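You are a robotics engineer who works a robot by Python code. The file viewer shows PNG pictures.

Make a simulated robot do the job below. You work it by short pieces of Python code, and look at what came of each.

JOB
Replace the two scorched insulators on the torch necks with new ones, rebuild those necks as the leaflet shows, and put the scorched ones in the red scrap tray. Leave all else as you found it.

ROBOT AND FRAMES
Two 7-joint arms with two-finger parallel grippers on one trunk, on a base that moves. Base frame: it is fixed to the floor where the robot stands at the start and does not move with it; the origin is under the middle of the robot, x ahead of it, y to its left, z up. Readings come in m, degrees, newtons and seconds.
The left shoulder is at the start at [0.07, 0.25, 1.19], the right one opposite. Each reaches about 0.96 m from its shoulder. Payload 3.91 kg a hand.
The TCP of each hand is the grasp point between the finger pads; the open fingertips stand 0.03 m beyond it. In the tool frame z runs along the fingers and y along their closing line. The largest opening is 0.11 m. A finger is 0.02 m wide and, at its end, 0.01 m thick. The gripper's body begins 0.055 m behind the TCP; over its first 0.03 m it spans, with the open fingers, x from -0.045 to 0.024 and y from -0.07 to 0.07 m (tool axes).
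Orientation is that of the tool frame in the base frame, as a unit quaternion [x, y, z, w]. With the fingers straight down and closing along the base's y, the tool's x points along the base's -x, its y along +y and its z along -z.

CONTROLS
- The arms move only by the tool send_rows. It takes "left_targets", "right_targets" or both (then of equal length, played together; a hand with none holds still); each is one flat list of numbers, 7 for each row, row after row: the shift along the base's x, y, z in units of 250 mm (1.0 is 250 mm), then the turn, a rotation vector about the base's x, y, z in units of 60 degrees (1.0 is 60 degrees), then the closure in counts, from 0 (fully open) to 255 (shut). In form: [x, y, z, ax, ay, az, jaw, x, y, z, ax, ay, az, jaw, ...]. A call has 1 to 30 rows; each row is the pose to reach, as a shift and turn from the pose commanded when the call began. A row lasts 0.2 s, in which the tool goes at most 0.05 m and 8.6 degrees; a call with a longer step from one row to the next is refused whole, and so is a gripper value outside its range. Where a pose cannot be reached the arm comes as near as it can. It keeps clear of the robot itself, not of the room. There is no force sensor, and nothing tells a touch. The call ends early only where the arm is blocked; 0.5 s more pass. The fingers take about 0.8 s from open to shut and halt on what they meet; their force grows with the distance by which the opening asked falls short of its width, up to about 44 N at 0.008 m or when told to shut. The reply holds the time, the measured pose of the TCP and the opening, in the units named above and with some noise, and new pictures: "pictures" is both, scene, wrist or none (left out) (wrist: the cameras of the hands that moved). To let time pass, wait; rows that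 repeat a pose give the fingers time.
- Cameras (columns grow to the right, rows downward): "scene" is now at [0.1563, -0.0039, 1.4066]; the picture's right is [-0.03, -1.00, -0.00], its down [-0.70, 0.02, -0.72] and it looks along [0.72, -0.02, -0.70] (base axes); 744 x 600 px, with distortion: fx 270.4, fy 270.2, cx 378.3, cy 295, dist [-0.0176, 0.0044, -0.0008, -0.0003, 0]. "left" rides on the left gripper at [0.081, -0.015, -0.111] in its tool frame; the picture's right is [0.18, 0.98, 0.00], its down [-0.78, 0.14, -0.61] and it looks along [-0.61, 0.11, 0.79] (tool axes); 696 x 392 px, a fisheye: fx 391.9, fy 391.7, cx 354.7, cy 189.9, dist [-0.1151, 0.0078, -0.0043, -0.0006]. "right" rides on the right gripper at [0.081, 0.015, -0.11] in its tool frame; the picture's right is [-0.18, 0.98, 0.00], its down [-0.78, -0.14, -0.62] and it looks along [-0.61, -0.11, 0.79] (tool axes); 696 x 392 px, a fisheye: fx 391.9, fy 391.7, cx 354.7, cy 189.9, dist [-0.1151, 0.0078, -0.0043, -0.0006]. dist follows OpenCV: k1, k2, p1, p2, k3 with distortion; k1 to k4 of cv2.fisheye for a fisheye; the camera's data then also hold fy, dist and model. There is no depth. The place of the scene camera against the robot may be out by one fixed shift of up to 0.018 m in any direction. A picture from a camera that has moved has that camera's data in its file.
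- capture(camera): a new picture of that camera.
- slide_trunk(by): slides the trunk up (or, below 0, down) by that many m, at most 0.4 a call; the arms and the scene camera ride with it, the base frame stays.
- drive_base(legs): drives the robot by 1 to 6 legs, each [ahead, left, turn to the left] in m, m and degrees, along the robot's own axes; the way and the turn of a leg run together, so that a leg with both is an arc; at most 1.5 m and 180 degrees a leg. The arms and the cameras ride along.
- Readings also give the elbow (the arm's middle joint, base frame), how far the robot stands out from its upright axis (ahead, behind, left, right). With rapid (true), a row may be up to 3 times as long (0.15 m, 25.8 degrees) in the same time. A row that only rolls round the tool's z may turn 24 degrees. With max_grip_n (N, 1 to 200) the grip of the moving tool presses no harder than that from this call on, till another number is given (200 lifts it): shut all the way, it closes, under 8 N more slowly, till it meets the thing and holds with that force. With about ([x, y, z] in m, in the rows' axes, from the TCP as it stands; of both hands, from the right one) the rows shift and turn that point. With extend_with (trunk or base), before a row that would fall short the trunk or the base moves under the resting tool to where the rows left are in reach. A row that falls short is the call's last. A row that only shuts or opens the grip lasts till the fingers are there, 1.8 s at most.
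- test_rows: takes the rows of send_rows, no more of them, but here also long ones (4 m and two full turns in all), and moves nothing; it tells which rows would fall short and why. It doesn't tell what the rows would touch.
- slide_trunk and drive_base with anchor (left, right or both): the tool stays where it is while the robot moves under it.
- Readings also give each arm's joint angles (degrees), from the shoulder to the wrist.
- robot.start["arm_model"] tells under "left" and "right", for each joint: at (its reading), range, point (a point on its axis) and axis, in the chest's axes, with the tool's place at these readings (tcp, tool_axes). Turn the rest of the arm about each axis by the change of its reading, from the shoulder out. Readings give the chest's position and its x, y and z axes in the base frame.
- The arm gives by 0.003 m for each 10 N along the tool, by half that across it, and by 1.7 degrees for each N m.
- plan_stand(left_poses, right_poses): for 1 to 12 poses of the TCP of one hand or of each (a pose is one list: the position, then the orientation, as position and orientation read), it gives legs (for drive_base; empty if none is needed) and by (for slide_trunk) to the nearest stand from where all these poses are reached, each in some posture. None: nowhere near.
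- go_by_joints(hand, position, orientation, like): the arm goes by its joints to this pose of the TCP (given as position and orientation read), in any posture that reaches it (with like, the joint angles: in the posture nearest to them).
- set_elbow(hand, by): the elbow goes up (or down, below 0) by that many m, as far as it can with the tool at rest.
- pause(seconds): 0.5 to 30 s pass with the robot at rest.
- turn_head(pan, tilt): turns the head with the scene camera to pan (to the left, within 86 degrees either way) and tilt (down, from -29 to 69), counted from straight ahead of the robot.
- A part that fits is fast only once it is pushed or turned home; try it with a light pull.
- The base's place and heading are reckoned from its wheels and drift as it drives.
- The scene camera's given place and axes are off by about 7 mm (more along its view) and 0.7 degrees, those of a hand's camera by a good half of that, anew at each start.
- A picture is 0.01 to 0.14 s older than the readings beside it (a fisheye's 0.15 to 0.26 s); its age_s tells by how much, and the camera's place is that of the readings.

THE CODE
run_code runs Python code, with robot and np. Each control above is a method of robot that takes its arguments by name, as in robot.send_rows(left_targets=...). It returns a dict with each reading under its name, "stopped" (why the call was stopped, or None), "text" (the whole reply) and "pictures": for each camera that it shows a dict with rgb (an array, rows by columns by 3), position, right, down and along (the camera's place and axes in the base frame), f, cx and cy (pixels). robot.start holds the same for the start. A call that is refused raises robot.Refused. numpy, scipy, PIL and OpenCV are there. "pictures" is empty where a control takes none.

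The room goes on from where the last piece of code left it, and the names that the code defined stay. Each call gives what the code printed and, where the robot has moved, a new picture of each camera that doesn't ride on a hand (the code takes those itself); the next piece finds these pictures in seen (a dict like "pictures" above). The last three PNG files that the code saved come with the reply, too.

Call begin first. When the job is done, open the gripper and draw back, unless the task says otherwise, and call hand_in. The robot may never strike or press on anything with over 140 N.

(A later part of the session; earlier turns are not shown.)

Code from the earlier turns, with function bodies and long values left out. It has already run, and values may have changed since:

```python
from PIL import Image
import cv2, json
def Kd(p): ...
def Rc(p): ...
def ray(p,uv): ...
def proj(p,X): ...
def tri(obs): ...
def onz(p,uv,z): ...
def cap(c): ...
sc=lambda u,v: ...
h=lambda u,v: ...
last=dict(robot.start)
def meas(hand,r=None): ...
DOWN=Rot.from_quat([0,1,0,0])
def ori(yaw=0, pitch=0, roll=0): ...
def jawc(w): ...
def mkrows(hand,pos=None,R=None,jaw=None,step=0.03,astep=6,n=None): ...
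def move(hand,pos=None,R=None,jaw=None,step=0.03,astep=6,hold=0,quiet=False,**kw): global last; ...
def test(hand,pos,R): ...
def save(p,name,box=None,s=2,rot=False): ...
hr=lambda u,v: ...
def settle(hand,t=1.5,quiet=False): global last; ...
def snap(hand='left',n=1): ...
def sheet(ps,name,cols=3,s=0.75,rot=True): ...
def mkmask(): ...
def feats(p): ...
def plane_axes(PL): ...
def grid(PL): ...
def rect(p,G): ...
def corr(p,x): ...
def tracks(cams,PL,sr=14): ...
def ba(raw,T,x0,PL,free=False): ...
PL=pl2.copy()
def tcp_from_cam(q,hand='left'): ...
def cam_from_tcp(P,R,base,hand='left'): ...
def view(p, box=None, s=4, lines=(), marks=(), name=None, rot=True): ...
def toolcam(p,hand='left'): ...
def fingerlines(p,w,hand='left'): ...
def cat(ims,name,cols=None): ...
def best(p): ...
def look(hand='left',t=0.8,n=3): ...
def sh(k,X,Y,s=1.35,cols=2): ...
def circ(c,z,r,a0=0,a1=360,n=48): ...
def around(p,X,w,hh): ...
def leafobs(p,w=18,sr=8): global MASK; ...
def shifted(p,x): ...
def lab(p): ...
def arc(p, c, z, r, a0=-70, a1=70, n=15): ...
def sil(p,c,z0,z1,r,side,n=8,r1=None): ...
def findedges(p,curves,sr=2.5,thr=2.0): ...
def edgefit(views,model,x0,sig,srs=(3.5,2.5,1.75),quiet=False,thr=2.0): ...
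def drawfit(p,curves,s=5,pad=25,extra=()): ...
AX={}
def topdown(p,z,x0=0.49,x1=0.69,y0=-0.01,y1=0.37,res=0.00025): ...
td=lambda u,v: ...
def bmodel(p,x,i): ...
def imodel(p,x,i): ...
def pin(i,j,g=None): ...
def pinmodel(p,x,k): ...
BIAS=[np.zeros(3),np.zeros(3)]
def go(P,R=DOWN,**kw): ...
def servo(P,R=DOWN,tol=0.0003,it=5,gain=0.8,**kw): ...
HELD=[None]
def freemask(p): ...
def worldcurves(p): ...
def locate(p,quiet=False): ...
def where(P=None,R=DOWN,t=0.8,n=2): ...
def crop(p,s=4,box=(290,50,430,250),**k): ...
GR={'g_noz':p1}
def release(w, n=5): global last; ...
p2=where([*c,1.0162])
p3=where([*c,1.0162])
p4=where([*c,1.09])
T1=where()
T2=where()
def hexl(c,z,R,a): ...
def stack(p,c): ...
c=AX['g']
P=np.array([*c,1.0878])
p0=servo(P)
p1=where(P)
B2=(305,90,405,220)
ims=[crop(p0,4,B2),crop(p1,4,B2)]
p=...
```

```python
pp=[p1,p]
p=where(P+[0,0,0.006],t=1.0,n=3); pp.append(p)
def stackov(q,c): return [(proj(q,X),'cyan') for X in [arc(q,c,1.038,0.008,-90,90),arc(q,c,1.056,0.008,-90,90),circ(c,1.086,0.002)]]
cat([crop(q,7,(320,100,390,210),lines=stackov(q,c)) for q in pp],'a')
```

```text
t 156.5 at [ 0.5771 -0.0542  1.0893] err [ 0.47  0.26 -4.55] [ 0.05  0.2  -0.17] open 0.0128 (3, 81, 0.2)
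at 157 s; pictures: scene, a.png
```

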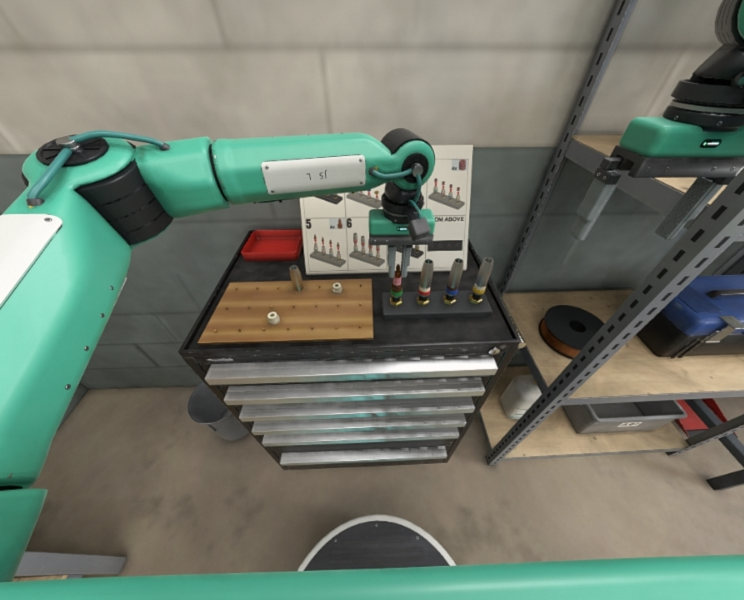

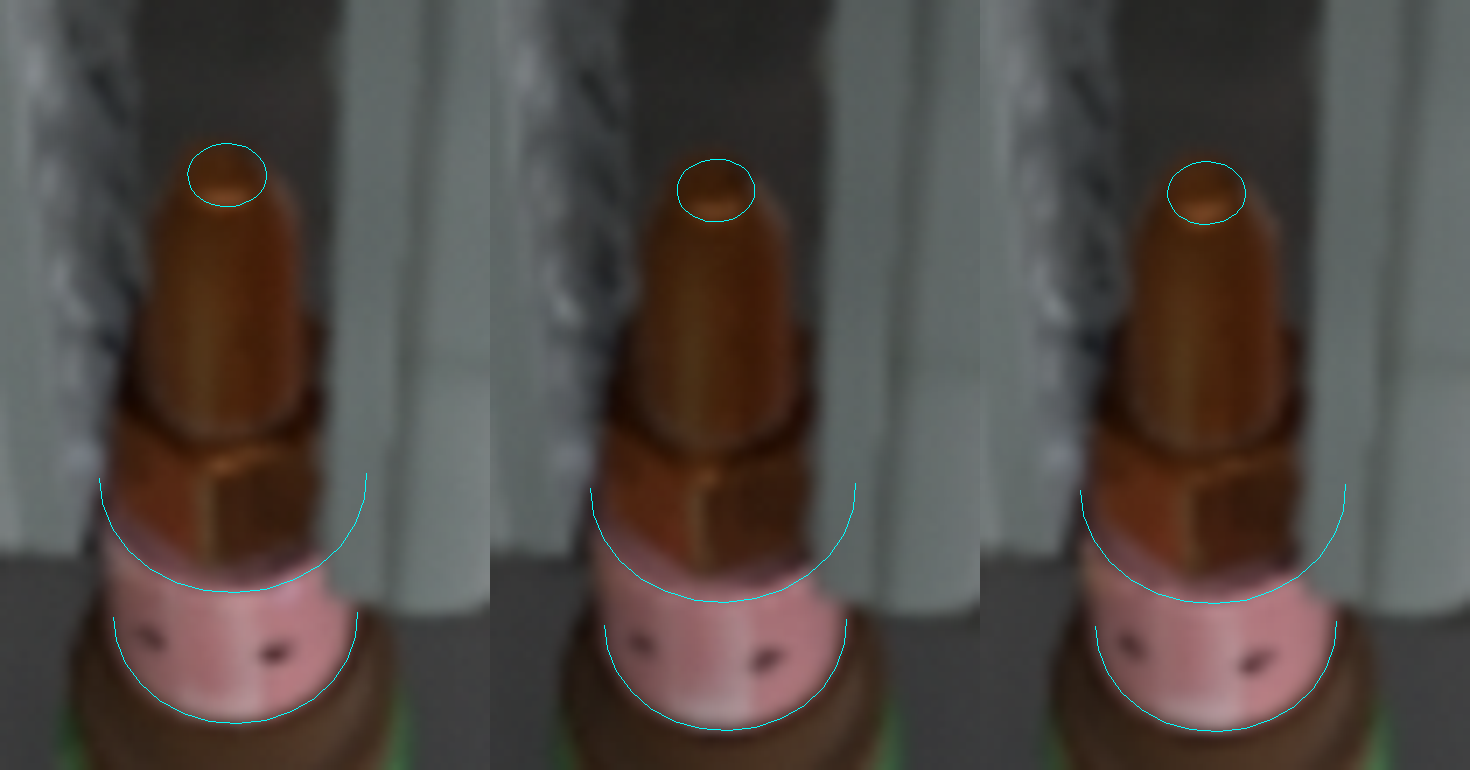

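```python
go(P+[0,0,0.0015],step=0.002); release(0.028,3); p=where(P)
def leafrect(p,u0,u1,v0,v1,res=0.00012):
    o,eu,ev=plane_axes(PL); U,V=np.meshgrid(np.arange(u0,u1,res),np.arange(v0,v1,res)); G=o+U[...,None]*eu+V[...,None]*ev
    uv=proj(p,G.reshape(-1,3)).reshape(*G.shape[:2],2).astype(np.float32); return cv2.remap(p['rgb'],uv[...,0],uv[...,1],cv2.INTER_LANCZOS4)
go([*c,1.15],step=0.015); go([0.62,0.05,1.15],ori(0,25),jaw=0); go([0.70,0.085,1.10],ori(0,25)); Q=where(n=5)
Image.fromarray(leafrect(Q,-0.165,0.045,-0.15,-0.005)).save('a.png'); save(Q,'b',rot=True)
```

```text
t 159.4 at [ 0.5766 -0.0547  1.0893] err [-0.04 -0.27  1.46] [ 0.18  0.29 -0.21] open 0.0278 (4, 79, 0.17)
at 164 s; pictures: scene, a.png, b.png
```

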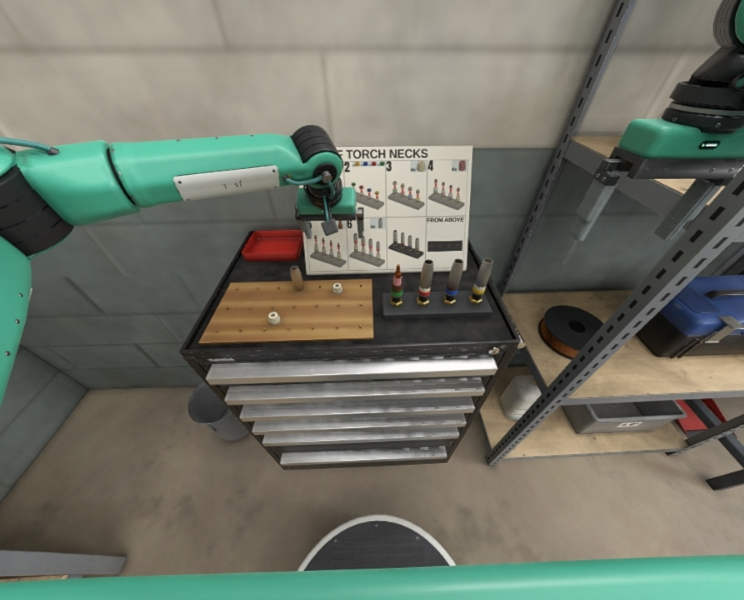

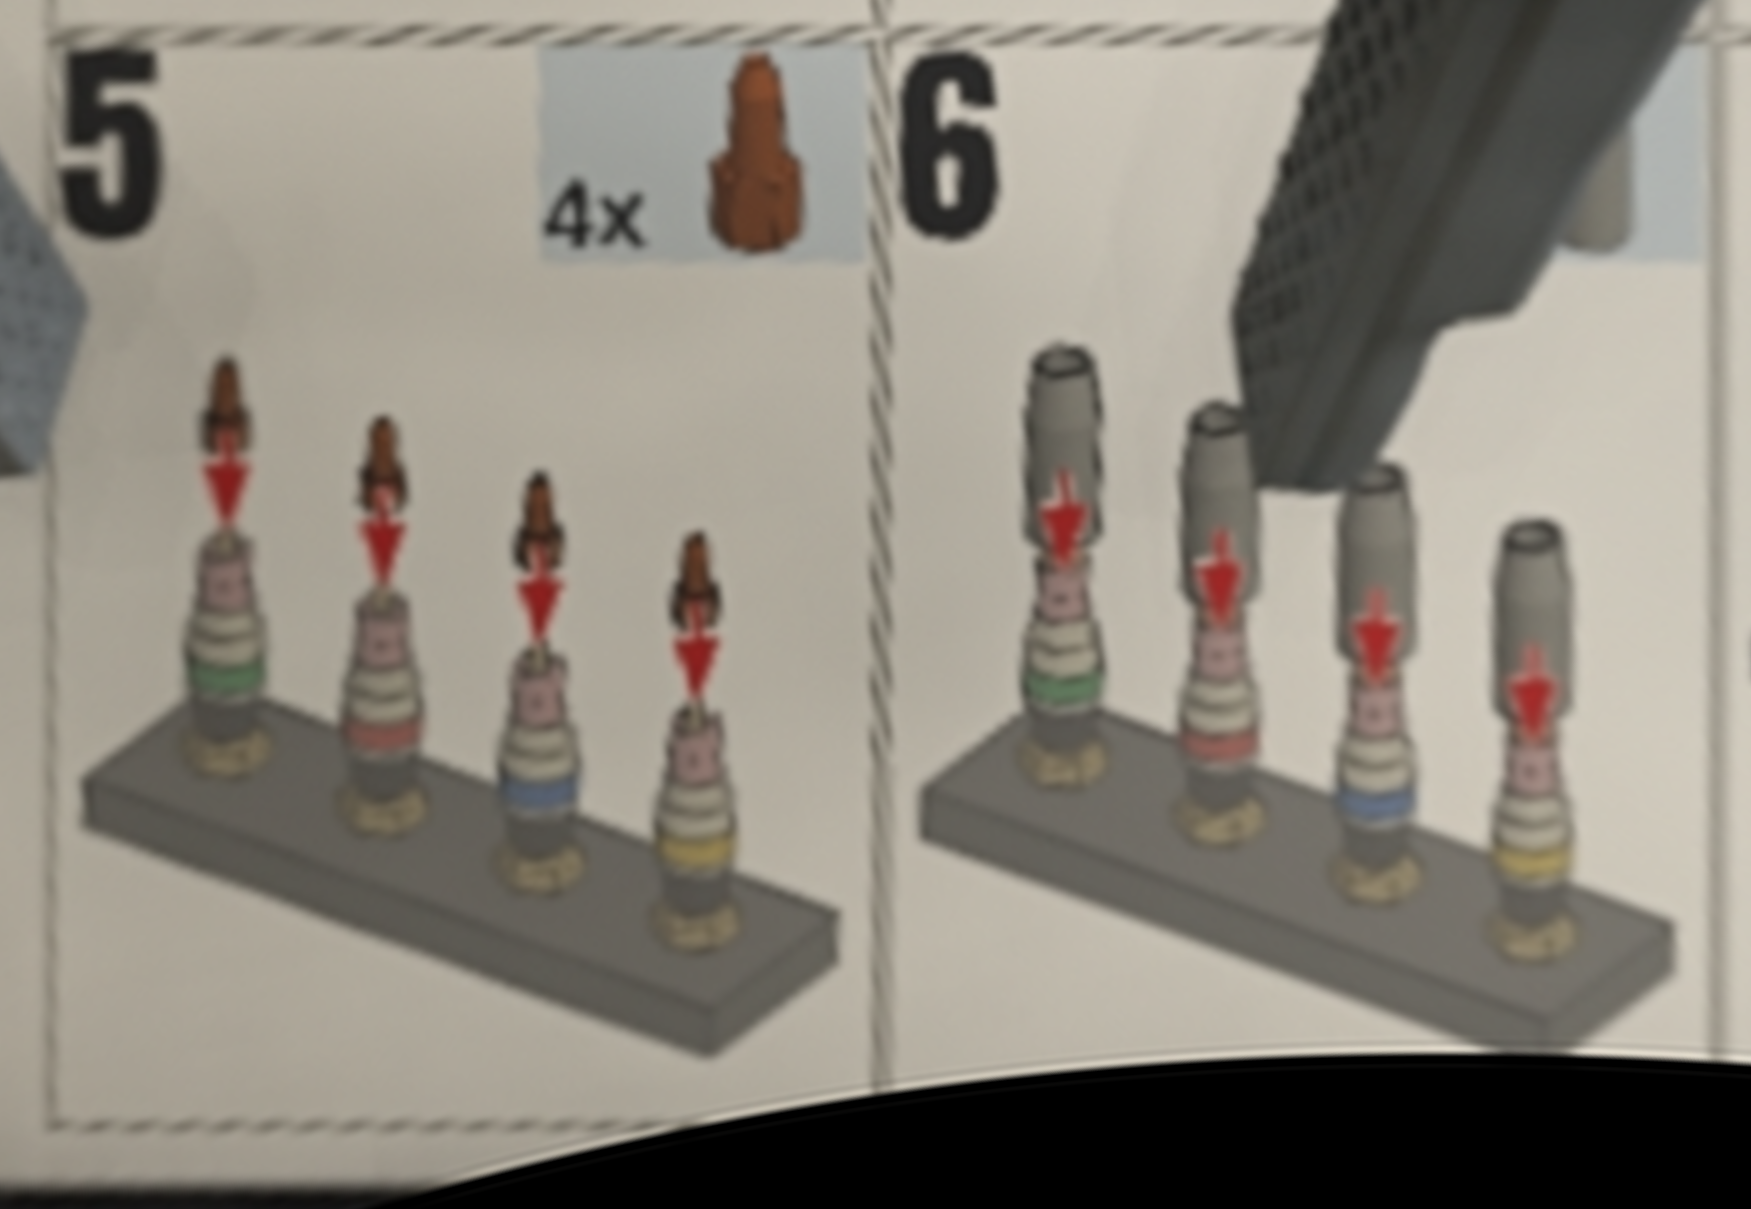

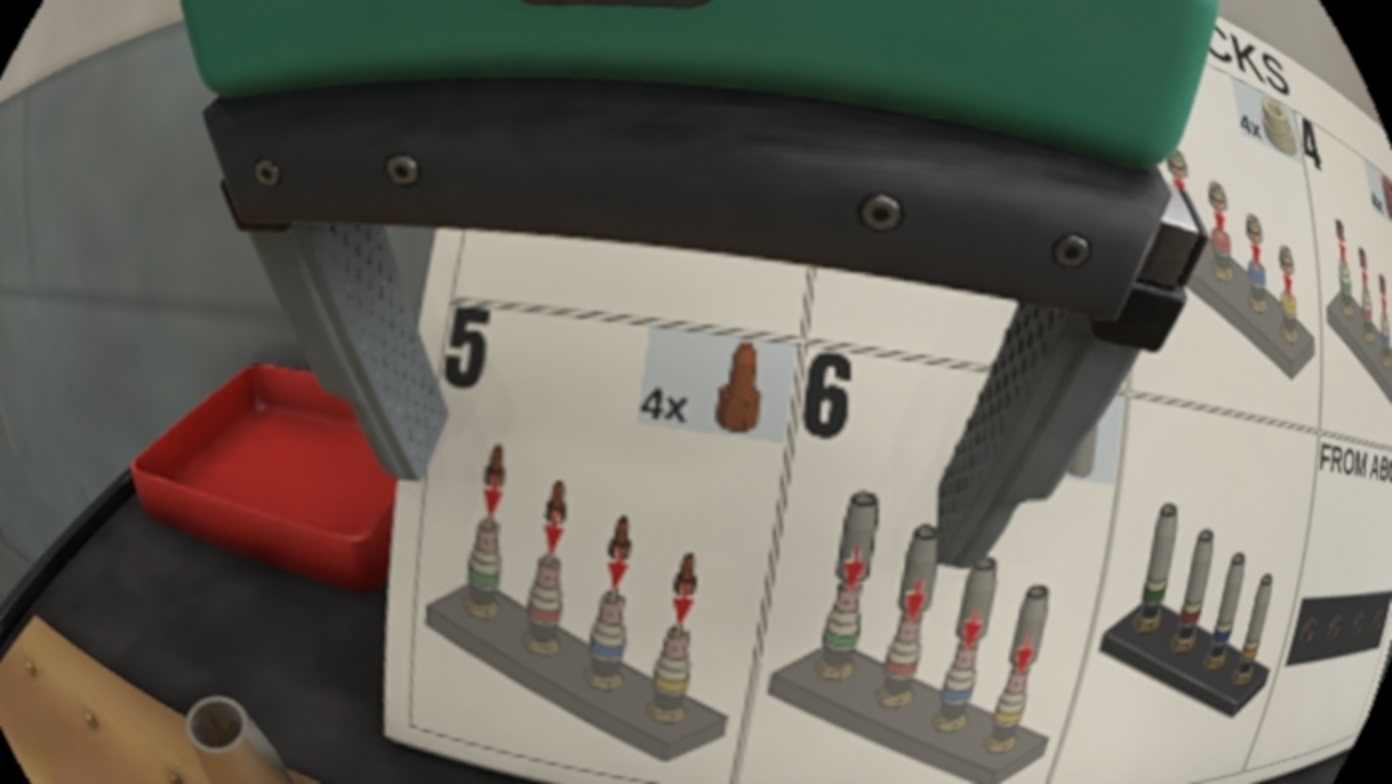

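```python
def servo(P,R=DOWN,tol=0.0004,it=5,gain=0.6,**kw):
    P=np.array(P,float)
    for i in range(it):
        go(P,R,**kw); p=where(P,R); e=p['tcp']-P; er=(p['R']*R.inv()).as_rotvec()
        if (np.abs(e[:2]).max()<tol and abs(e[2])<0.0007) or i==it-1: break
        BIAS[0]=BIAS[0]-gain*e*(np.abs(e)>0.00025); BIAS[1]=BIAS[1]-0.25*er
    return p
go([0.62,0.05,1.15],ori(0,15)); go([*c,1.14],jaw=jawc(0.03)); P=np.array([*c,1.0872])
go([*c,1.10],step=0.012); go(P,step=0.005); p0=servo(P)
move('left',jaw=255,max_grip_n=30,quiet=True); HELD[0]=(0.007,0.032)
p1=where(P); ims=[crop(p1,5,B2)]
for a in (10,30):
    go(P,ori(a),astep=4); p=where(P,ori(a)); ims.append(crop(p,5,B2))
cat(ims,'a'); print(last['left_joint angles'])
```

```text
t 170.4 at [ 0.5769 -0.0534  1.0874] err [0.25 1.03 0.21] [-0.13  0.31 -0.2 ] open 0.0296 (3, 79, 0.19)
  t 171.7 at [ 0.576  -0.0545  1.0875] err [-0.58 -0.04  0.3 ] [-0.12  0.3  -0.18] open 0.0296 (4, 78, 0.18)
  t 172.8 at [ 0.576  -0.0545  1.0874] err [-0.6  -0.03  0.25] [-0.12  0.3  -0.18] open 0.0296 (4, 79, 0.19)
  t 173.9 at [ 0.5759 -0.0546  1.0876] err [-0.69 -0.11  0.4 ] [-0.08 -0.17 -0.18] open 0.0296 (4, 79, 0.17)
  t 175.2 at [ 0.5762 -0.0536  1.0876] err [-0.39  0.82  0.39] [-0.09 -0.16 -0.21] open 0.0296 (4, 78, 0.17)
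  t 177.0 at [ 0.5768 -0.0542  1.0878] err [0.18 0.29 0.6 ] [-0.01  0.04  0.14] open 0.0125 (4, 81, 0.21)
  t 178.7 at [ 0.5776 -0.0541  1.0878] err [0.96 0.35 0.57] [ 0.13  0.22 -0.06] open 0.0124 (9, 82, 0.18)
  t 181.2 at [ 0.5768 -0.0543  1.0877] err [0.21 0.1  0.53] [0.31 0.09 0.17] open 0.012 (15, 40, 0.29)
[105.9, 9.4, -97.8, 85.2, -74.1, 86.7, -75.5]
at 181 s; pictures: scene, a.png
```

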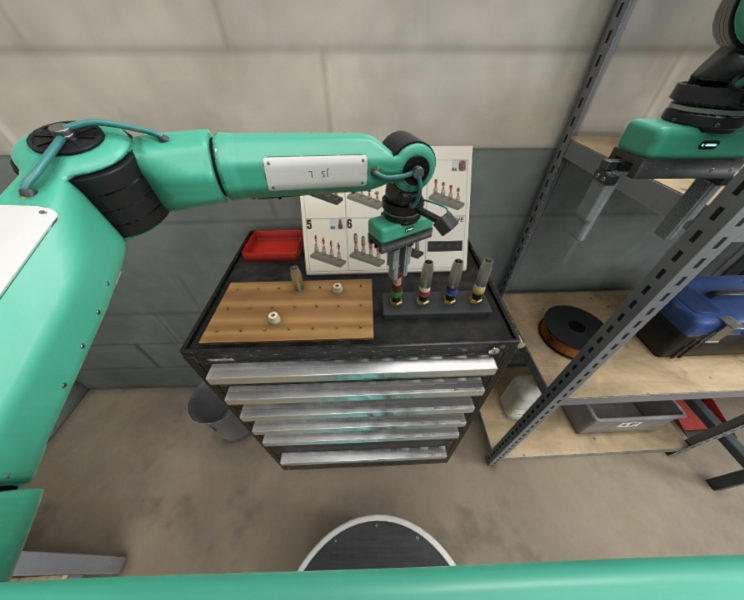

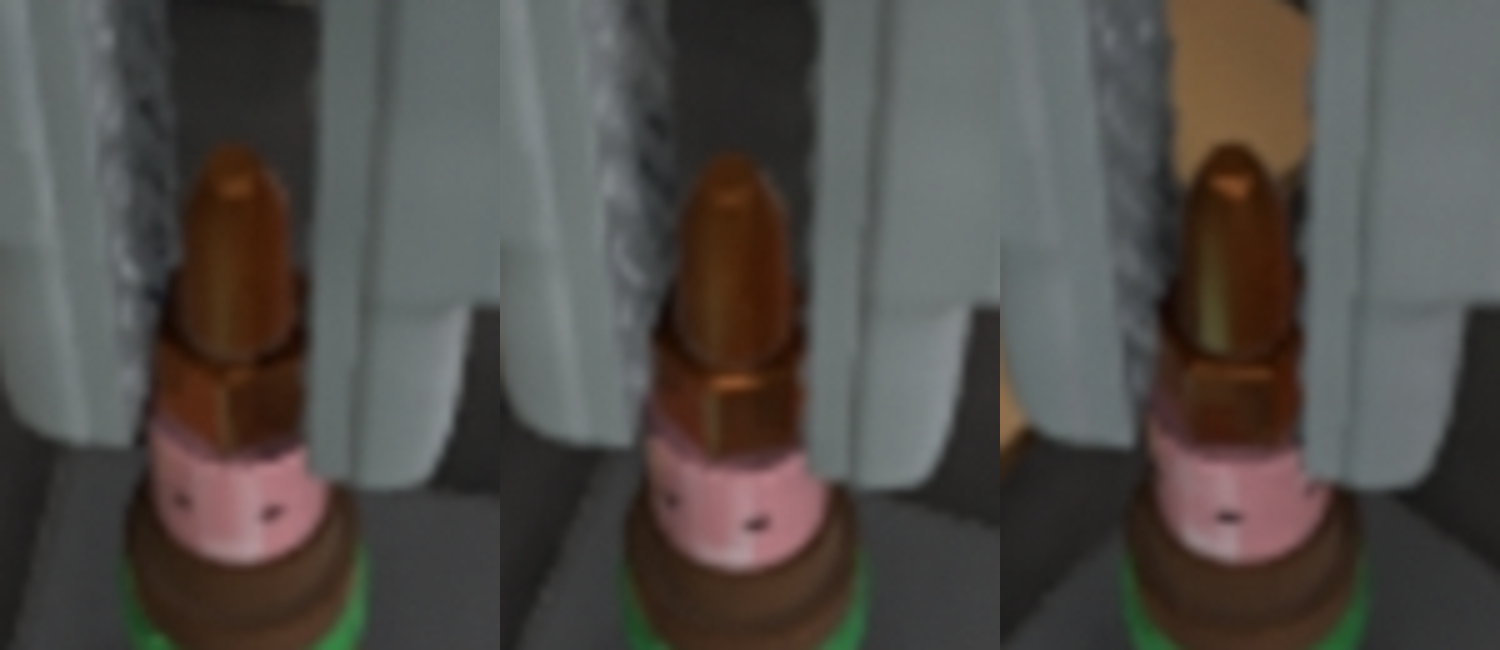

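```python
move('left',jaw=255,max_grip_n=200,quiet=True,hold=2)
p1=where(P,ori(30)); ims=[crop(p1,5,B2)]
for a in (45,60):
    go(P,ori(a),astep=4); p=where(P,ori(a)); ims.append(crop(p,5,B2))
cat(ims,'a'); print(last['left_joint angles'])
```

```text
t 182.6 at [ 0.5768 -0.0544  1.0878] err [0.18 0.02 0.65] [0.36 0.14 0.32] open 0.0118 (15, 38, 0.27)
  t 184.6 at [ 0.5765 -0.0548  1.0881] err [-0.07 -0.31  0.91] [0.56 0.07 0.43] open 0.0119 (18, 27, 0.31)
  t 186.4 at [ 0.5766 -0.0546  1.0879] err [-0.02 -0.17  0.75] [ 0.46  0.22 -0.02] open 0.0119 (30, 22, 0.28)
[108.0, 9.0, -100.6, 85.0, -71.6, 84.7, -46.6]
at 186 s; pictures: scene, a.png
```

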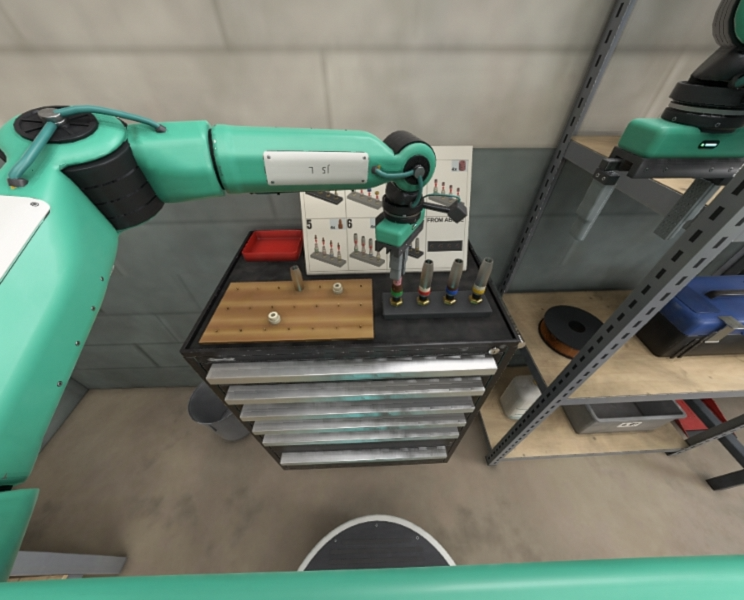

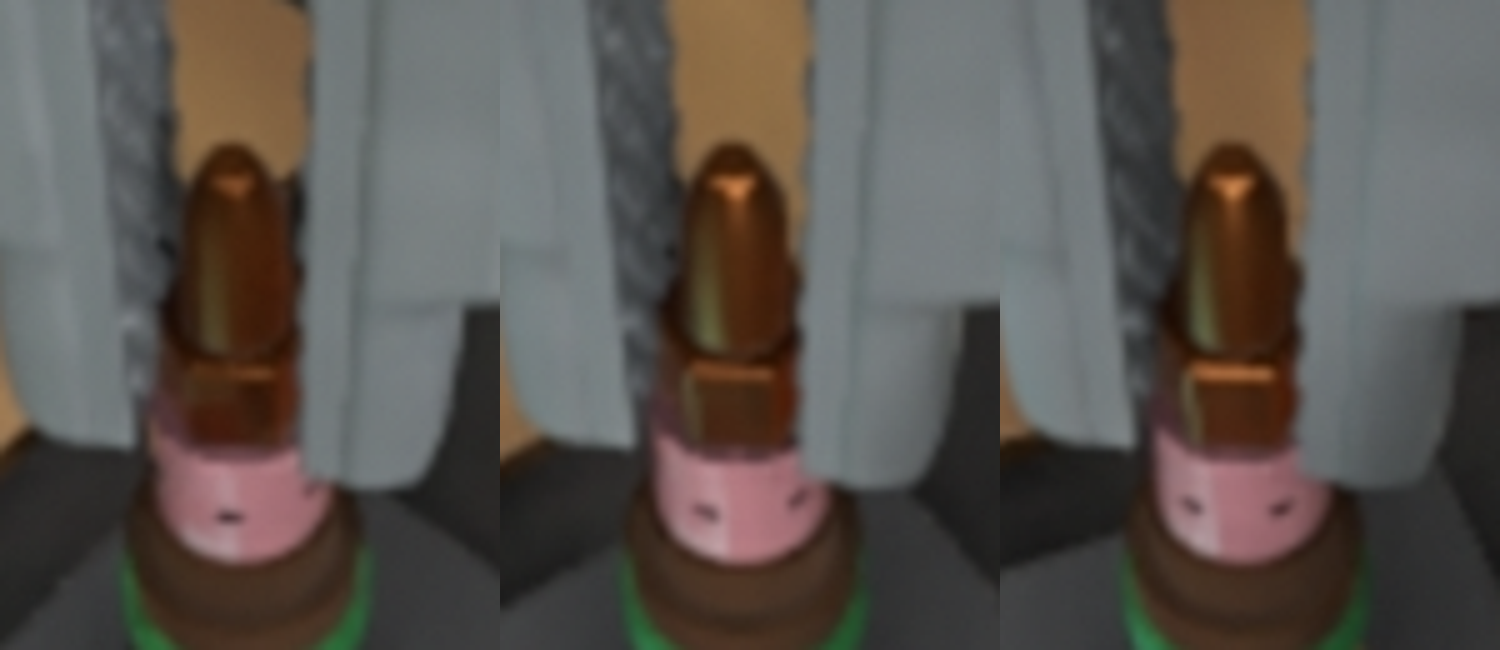

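```python
ims=[]
for a in (90,120):
    go(P+[0,0,0.0005],ori(a),astep=6); p=where(P,ori(a)); ims.append(crop(p,5,B2))
go(P+[0,0,0.004],ori(120),step=0.002); p=where(P+[0,0,0.004],ori(120)); ims.append(crop(p,5,B2))
cat(ims,'a'); print(last['left_joint angles'],last['left_position']); save(p,'b',rot=True)
```

```text
t 188.7 at [ 0.5767 -0.0551  1.0882] err [ 0.12 -0.69  1.02] [0.7  0.34 0.2 ] open 0.0118 (45, 26, 0.18)
  t 190.9 at [ 0.5769 -0.055   1.0885] err [ 0.3  -0.57  1.31] [0.45 0.44 0.2 ] open 0.0118 (37, 46, 0.19)
  t 192.1 at [ 0.577  -0.055   1.0885] err [ 0.4  -0.58 -2.65] [0.47 0.52 0.22] open 0.0118 (37, 46, 0.19)
[112.1, 8.1, -106.0, 85.1, -66.6, 80.7, 12.0] [0.5765, -0.0544, 1.0864]
at 192 s; pictures: scene, a.png, b.png
```

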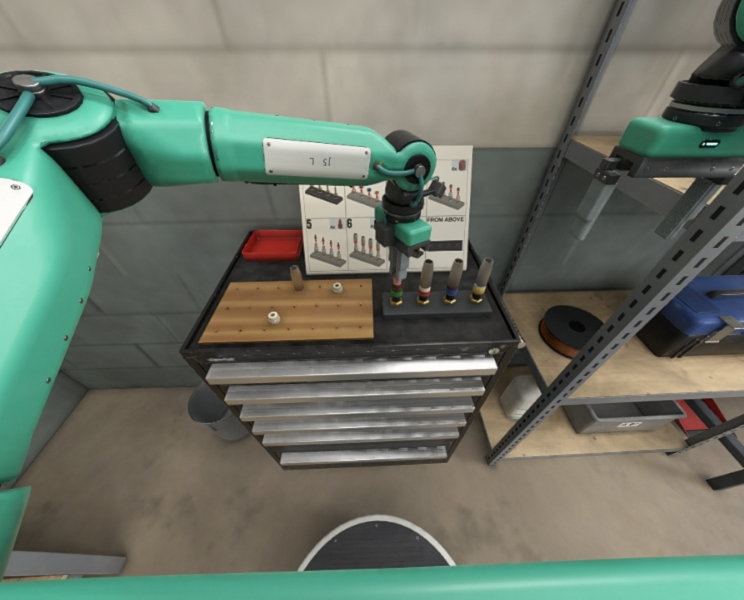

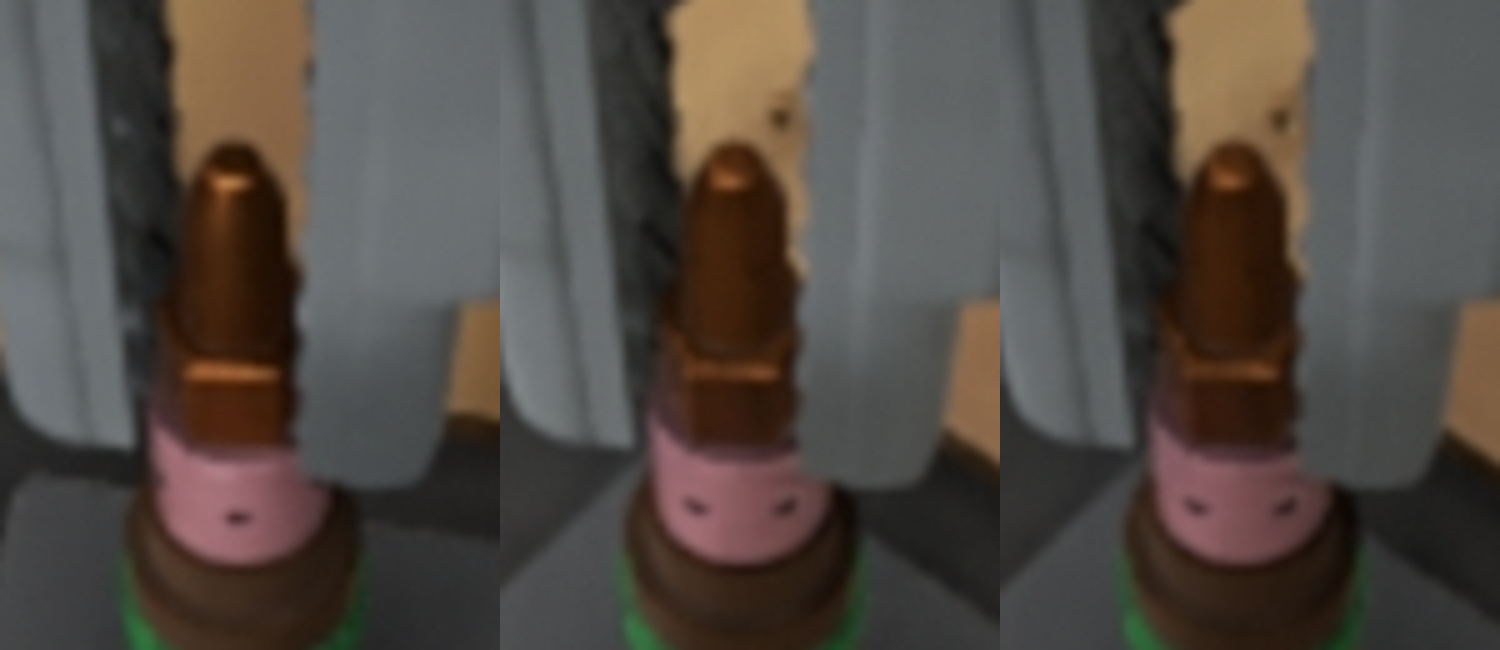

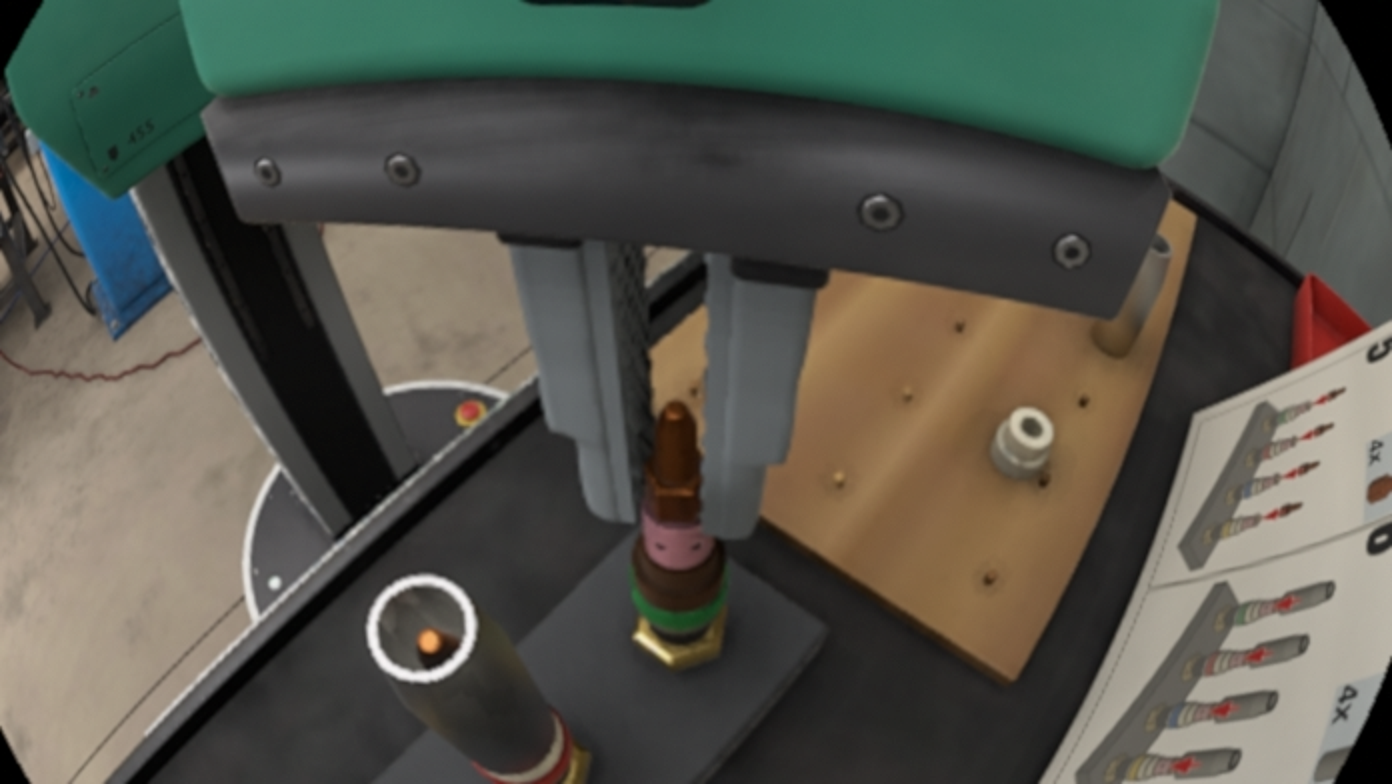

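```python
def turn(a,z,astep=8):
    # turns about the vertical to yaw a, in pieces under 90 degrees
    while True:
        a0=YAW[0]; a1=a0+np.clip(a-a0,-80,80); go([*c,z],ori(a1),astep=astep); YAW[0]=a1
        if a1==a: break
YAW=[120]
ims=[]
for a in (160,200,240):
    turn(a,1.0905); p=where([*c,1.0905],ori(a)); ims.append(crop(p,5,B2)); print(last['left_position'],last['left_joint angles'])
cat(ims,'a')
```

```text
t 194.3 at [ 0.5766 -0.0547  1.0879] err [ 0.03 -0.28 -2.59] [0.4  0.45 0.19] open 0.0118 (0, 67, 0.23)
[0.5764, -0.0545, 1.0865] [115.7, 7.0, -110.6, 85.1, -62.1, 77.1, 50.2]
  t 196.5 at [ 0.5768 -0.0545  1.0884] err [ 0.2  -0.02 -2.1 ] [0.17 0.5  0.2 ] open 0.0118 (1, 56, 0.19)
[0.5764, -0.0546, 1.0866] [119.6, 5.4, -116.1, 85.2, -56.7, 72.8, 87.8]
  t 198.7 at [ 0.5768 -0.0544  1.088 ] err [ 0.23  0.09 -2.53] [0.2  0.26 0.02] open 0.0118 (25, 16, 0.14)
[0.5765, -0.0548, 1.0867] [123.7, 3.2, -121.7, 85.3, -51.0, 68.7, 124.8]
at 199 s; pictures: scene, a.png
```

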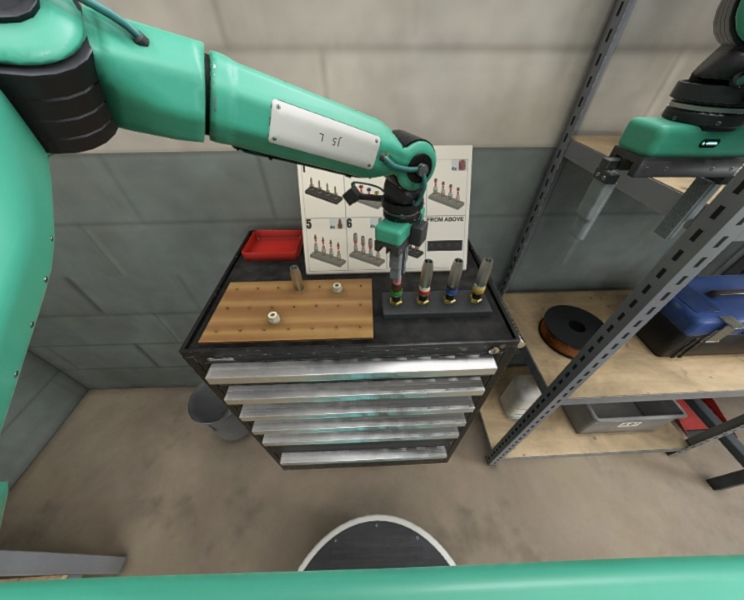

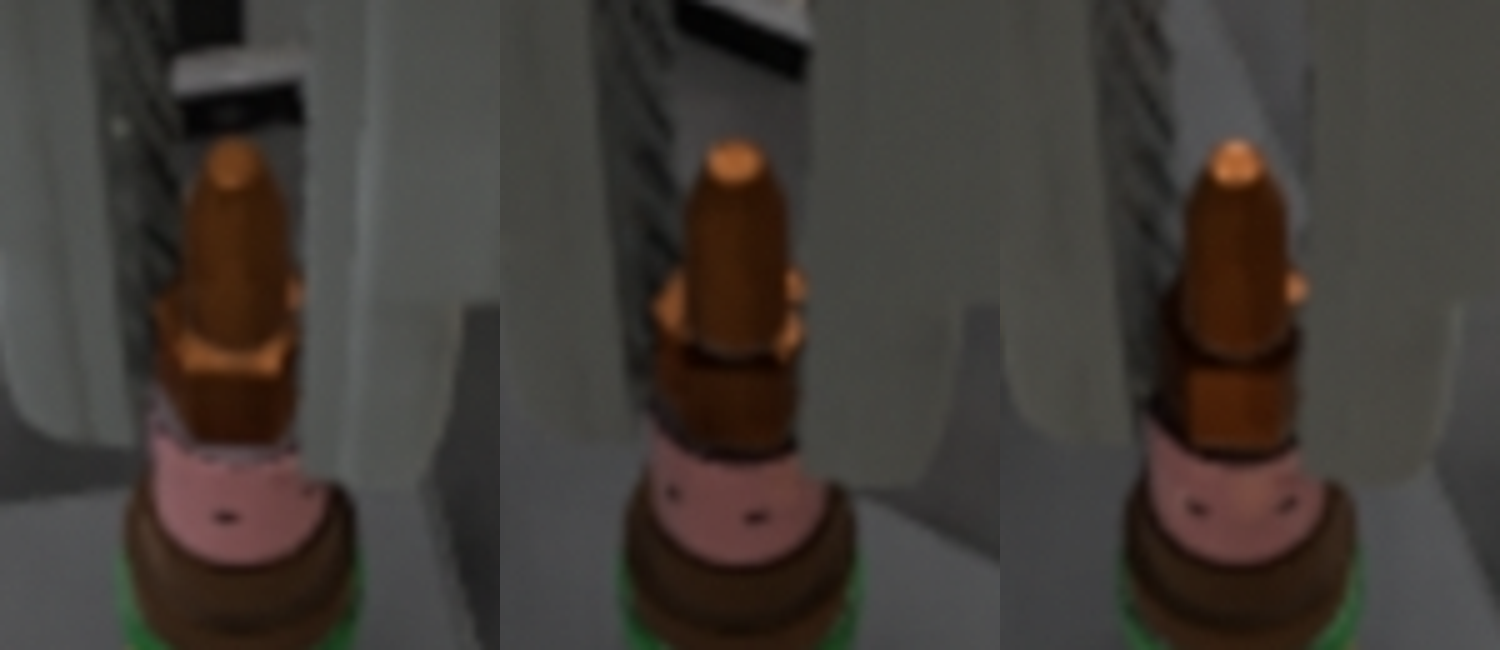

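```python
ims=[crop(p,5,B2)]
for z in (1.093,1.0955,1.098):
    go([*c,z],ori(240),step=0.002); p=where([*c,z],ori(240)); ims.append(crop(p,5,B2)); print(last['left_position'],last['chest position'])
    if p['tcp'][2]>1.0893: break
cat(ims,'a')
```

```text
t 199.9 at [ 0.5769 -0.0544  1.088 ] err [ 0.24  0.07 -4.99] [ 0.21  0.26 -0.  ] open 0.0118 (25, 16, 0.13)
[0.5765, -0.0548, 1.0868] [0.0037, -0.0018, 1.1894]
  t 201.2 at [ 0.5768 -0.0544  1.0879] err [ 0.23  0.03 -7.56] [0.32 0.24 0.01] open 0.0118 (26, 15, 0.15)
[0.5765, -0.0549, 1.0868] [0.0051, -0.0009, 1.189]
  t 202.5 at [ 0.5768 -0.0545  1.088 ] err [ 2.300e-01 -1.000e-02 -1.002e+01] [ 0.33  0.27 -0.04] open 0.0118 (26, 17, 0.24)
[0.5765, -0.0549, 1.0868] [0.0049, -0.0015, 1.1883]
at 203 s; pictures: scene, a.png
```

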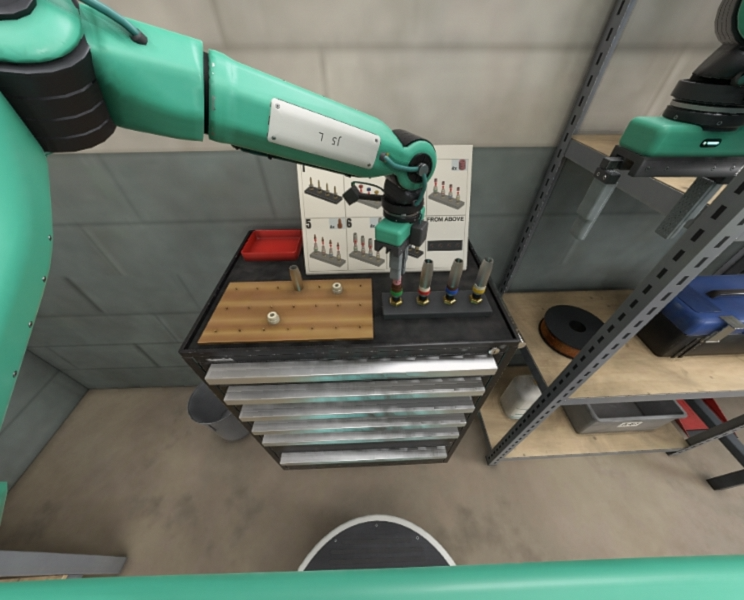

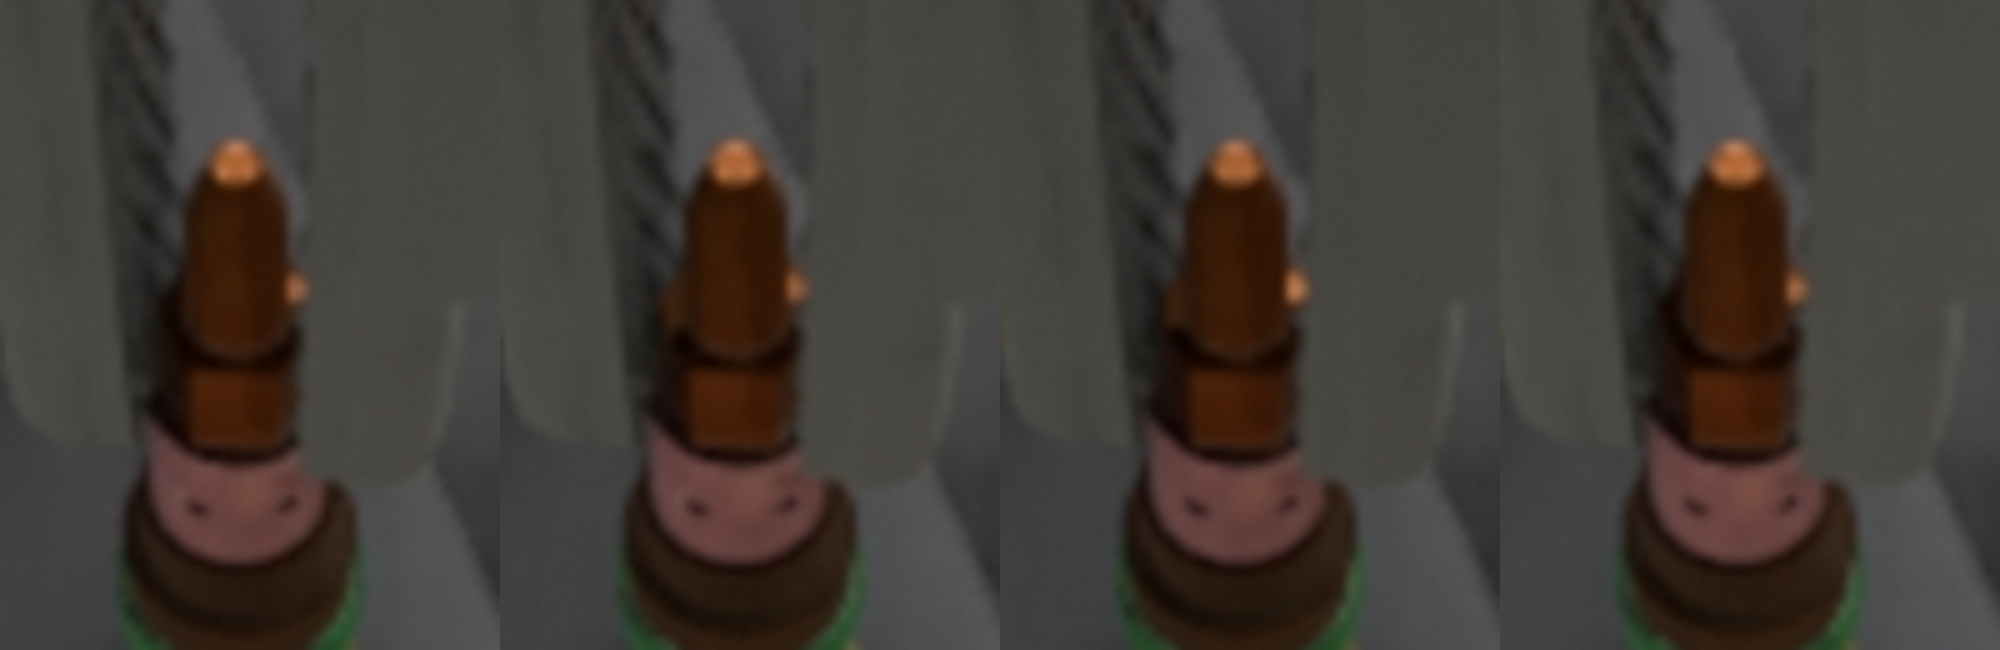

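```python
go([*c,1.0878],ori(240),step=0.003); settle('left',0.6,True); release(0.026,3)
turn(0,1.0875); go([*c,1.13],step=0.015); T3=where()
go([0.535,-0.065,1.14],ori(0,20),jaw=jawc(0.06)); go([0.535,-0.065,1.085],ori(0,25)); T4=where(n=4)
cat([view(q,around(q,[*c,1.06],60,120),8,[(proj(q,X),'cyan') for X in [arc(q,c,1.038,0.008,-90,90),arc(q,c,1.056,0.008,-90,90),circ(c,1.086,0.002)]]) for q in (T1,T4)],'a'); print(last['left_joint angles'])
```

```text
[110.9, 9.9, -100.8, 105.7, -97.2, 80.1, -83.3]
at 218 s; pictures: scene, a.png
```

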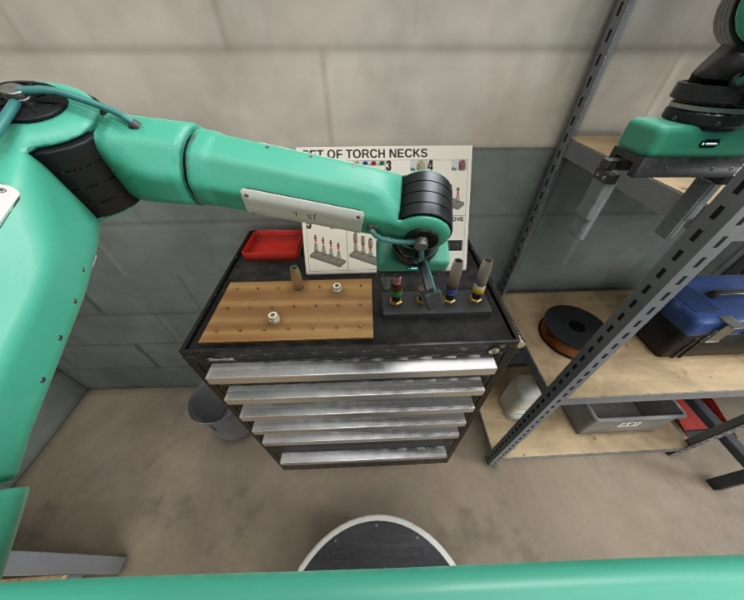

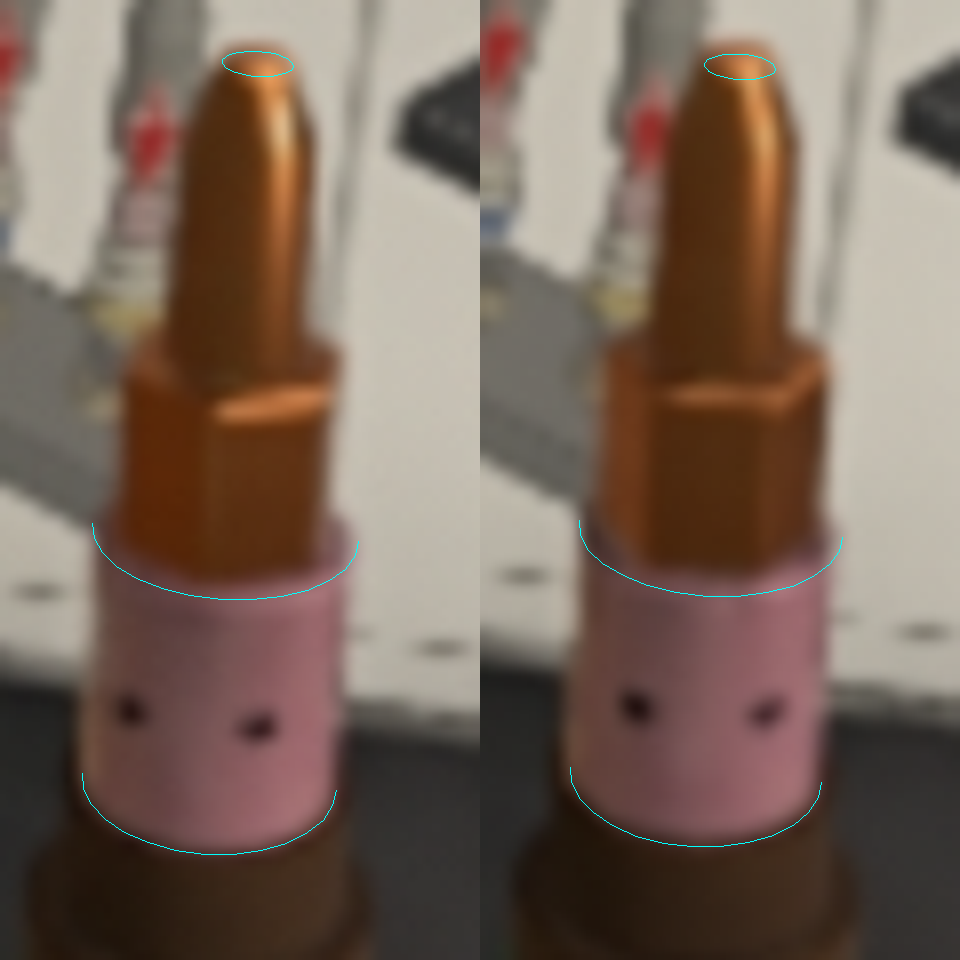

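```python
go([0.535,-0.065,1.14],ori(0,20)); go([*c,1.135],jaw=jawc(0.026)); P=np.array([*c,1.0875])
go([*c,1.10],step=0.012); go(P,step=0.005); p0=servo(P,it=3)
move('left',jaw=255,quiet=True,hold=1); HELD[0]=(0.007,0.032)
p1=where(P); ims=[crop(p1,4,B2)]; YAW[0]=0
for a in (60,120,180,240):
    turn(a,1.0905); p=where([*c,1.0905],ori(a)); ims.append(crop(p,4,B2)); print(last['left_position'])
    if p['tcp'][2]>1.0900: break
cat(ims,'a')
```

```text
t 222.6 at [ 0.5785 -0.0555  1.0878] err [ 1.88 -1.05  0.33] [ 0.31 -0.   -0.11] open 0.0258 (3, 78, 0.17)
  t 223.9 at [ 0.5767 -0.0546  1.0879] err [ 0.07 -0.11  0.44] [ 0.33 -0.02 -0.09] open 0.0258 (4, 78, 0.2)
  t 225.5 at [ 0.5769 -0.0542  1.088 ] err [0.29 0.24 0.51] [-0.04  0.08 -0.08] open 0.0126 (3, 79, 0.25)
  t 228.3 at [ 0.5766 -0.0545  1.0884] err [-0.01 -0.02 -2.07] [ 0.31 -0.01  0.26] open 0.0125 (33, 22, 0.24)
[0.576, -0.0536, 1.087]
  t 231.0 at [ 0.5768 -0.0548  1.0888] err [ 0.21 -0.35 -1.68] [0.45 0.33 0.31] open 0.0125 (37, 44, 0.18)
[0.5755, -0.0537, 1.0872]
  t 233.9 at [ 0.5765 -0.0545  1.0886] err [-0.07 -0.07 -1.88] [0.08 0.39 0.2 ] open 0.0125 (0, 62, 0.27)
[0.5753, -0.0549, 1.0884]
  t 236.6 at [ 0.5768 -0.0542  1.0886] err [ 0.19  0.25 -1.87] [0.03 0.2  0.02] open 0.0121 (27, 15, 0.19)
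[0.5757, -0.055, 1.0887]
at 237 s; pictures: scene, a.png
```

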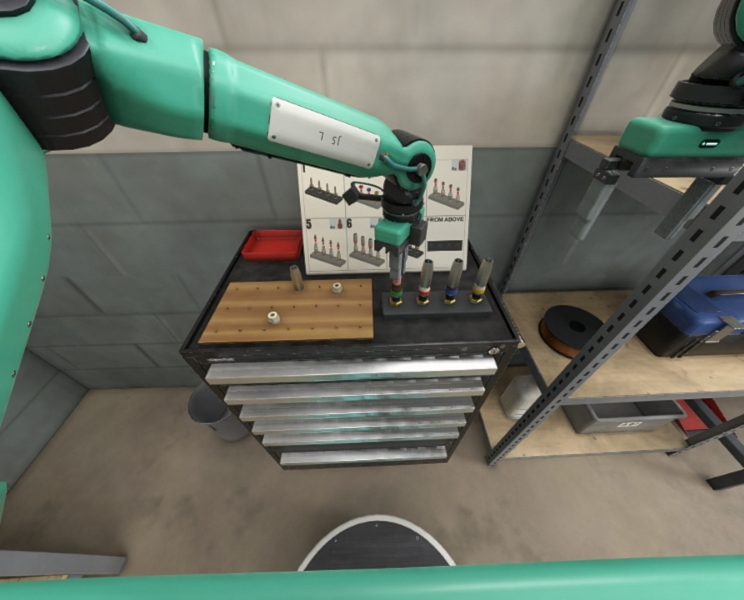

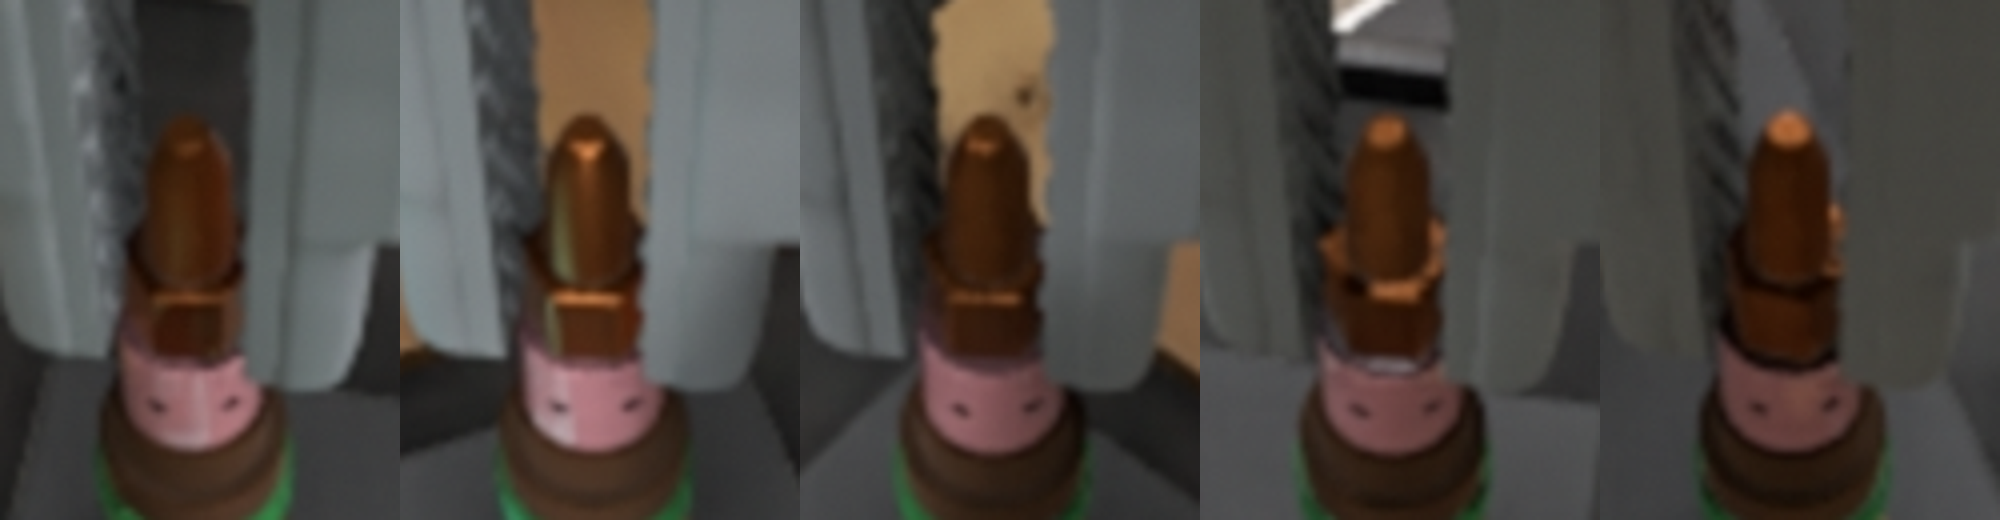

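```python
def frontview(n=4):
    go([*c,1.135],step=0.015); go([c[0]-0.0416,c[1]-0.0105,1.14],ori(0,20),jaw=jawc(0.06)); go([c[0]-0.0416,c[1]-0.0105,1.085],ori(0,25)); return where(n=n)
def showfront(qs,name='a'): cat([view(q,around(q,[*c,1.06],50,120),8,[(proj(q,X),'cyan') for X in [arc(q,c,1.038,0.008,-90,90),arc(q,c,1.056,0.008,-90,90),circ(c,1.086,0.002)]]) for q in qs],name)
go([*c,1.0885],ori(240),step=0.003); settle('left',0.6,True); release(0.026,3)
turn(0,1.0885); T5=frontview(); showfront([T1,T4,T5])
```

```text
at 250 s; pictures: scene, a.png
```

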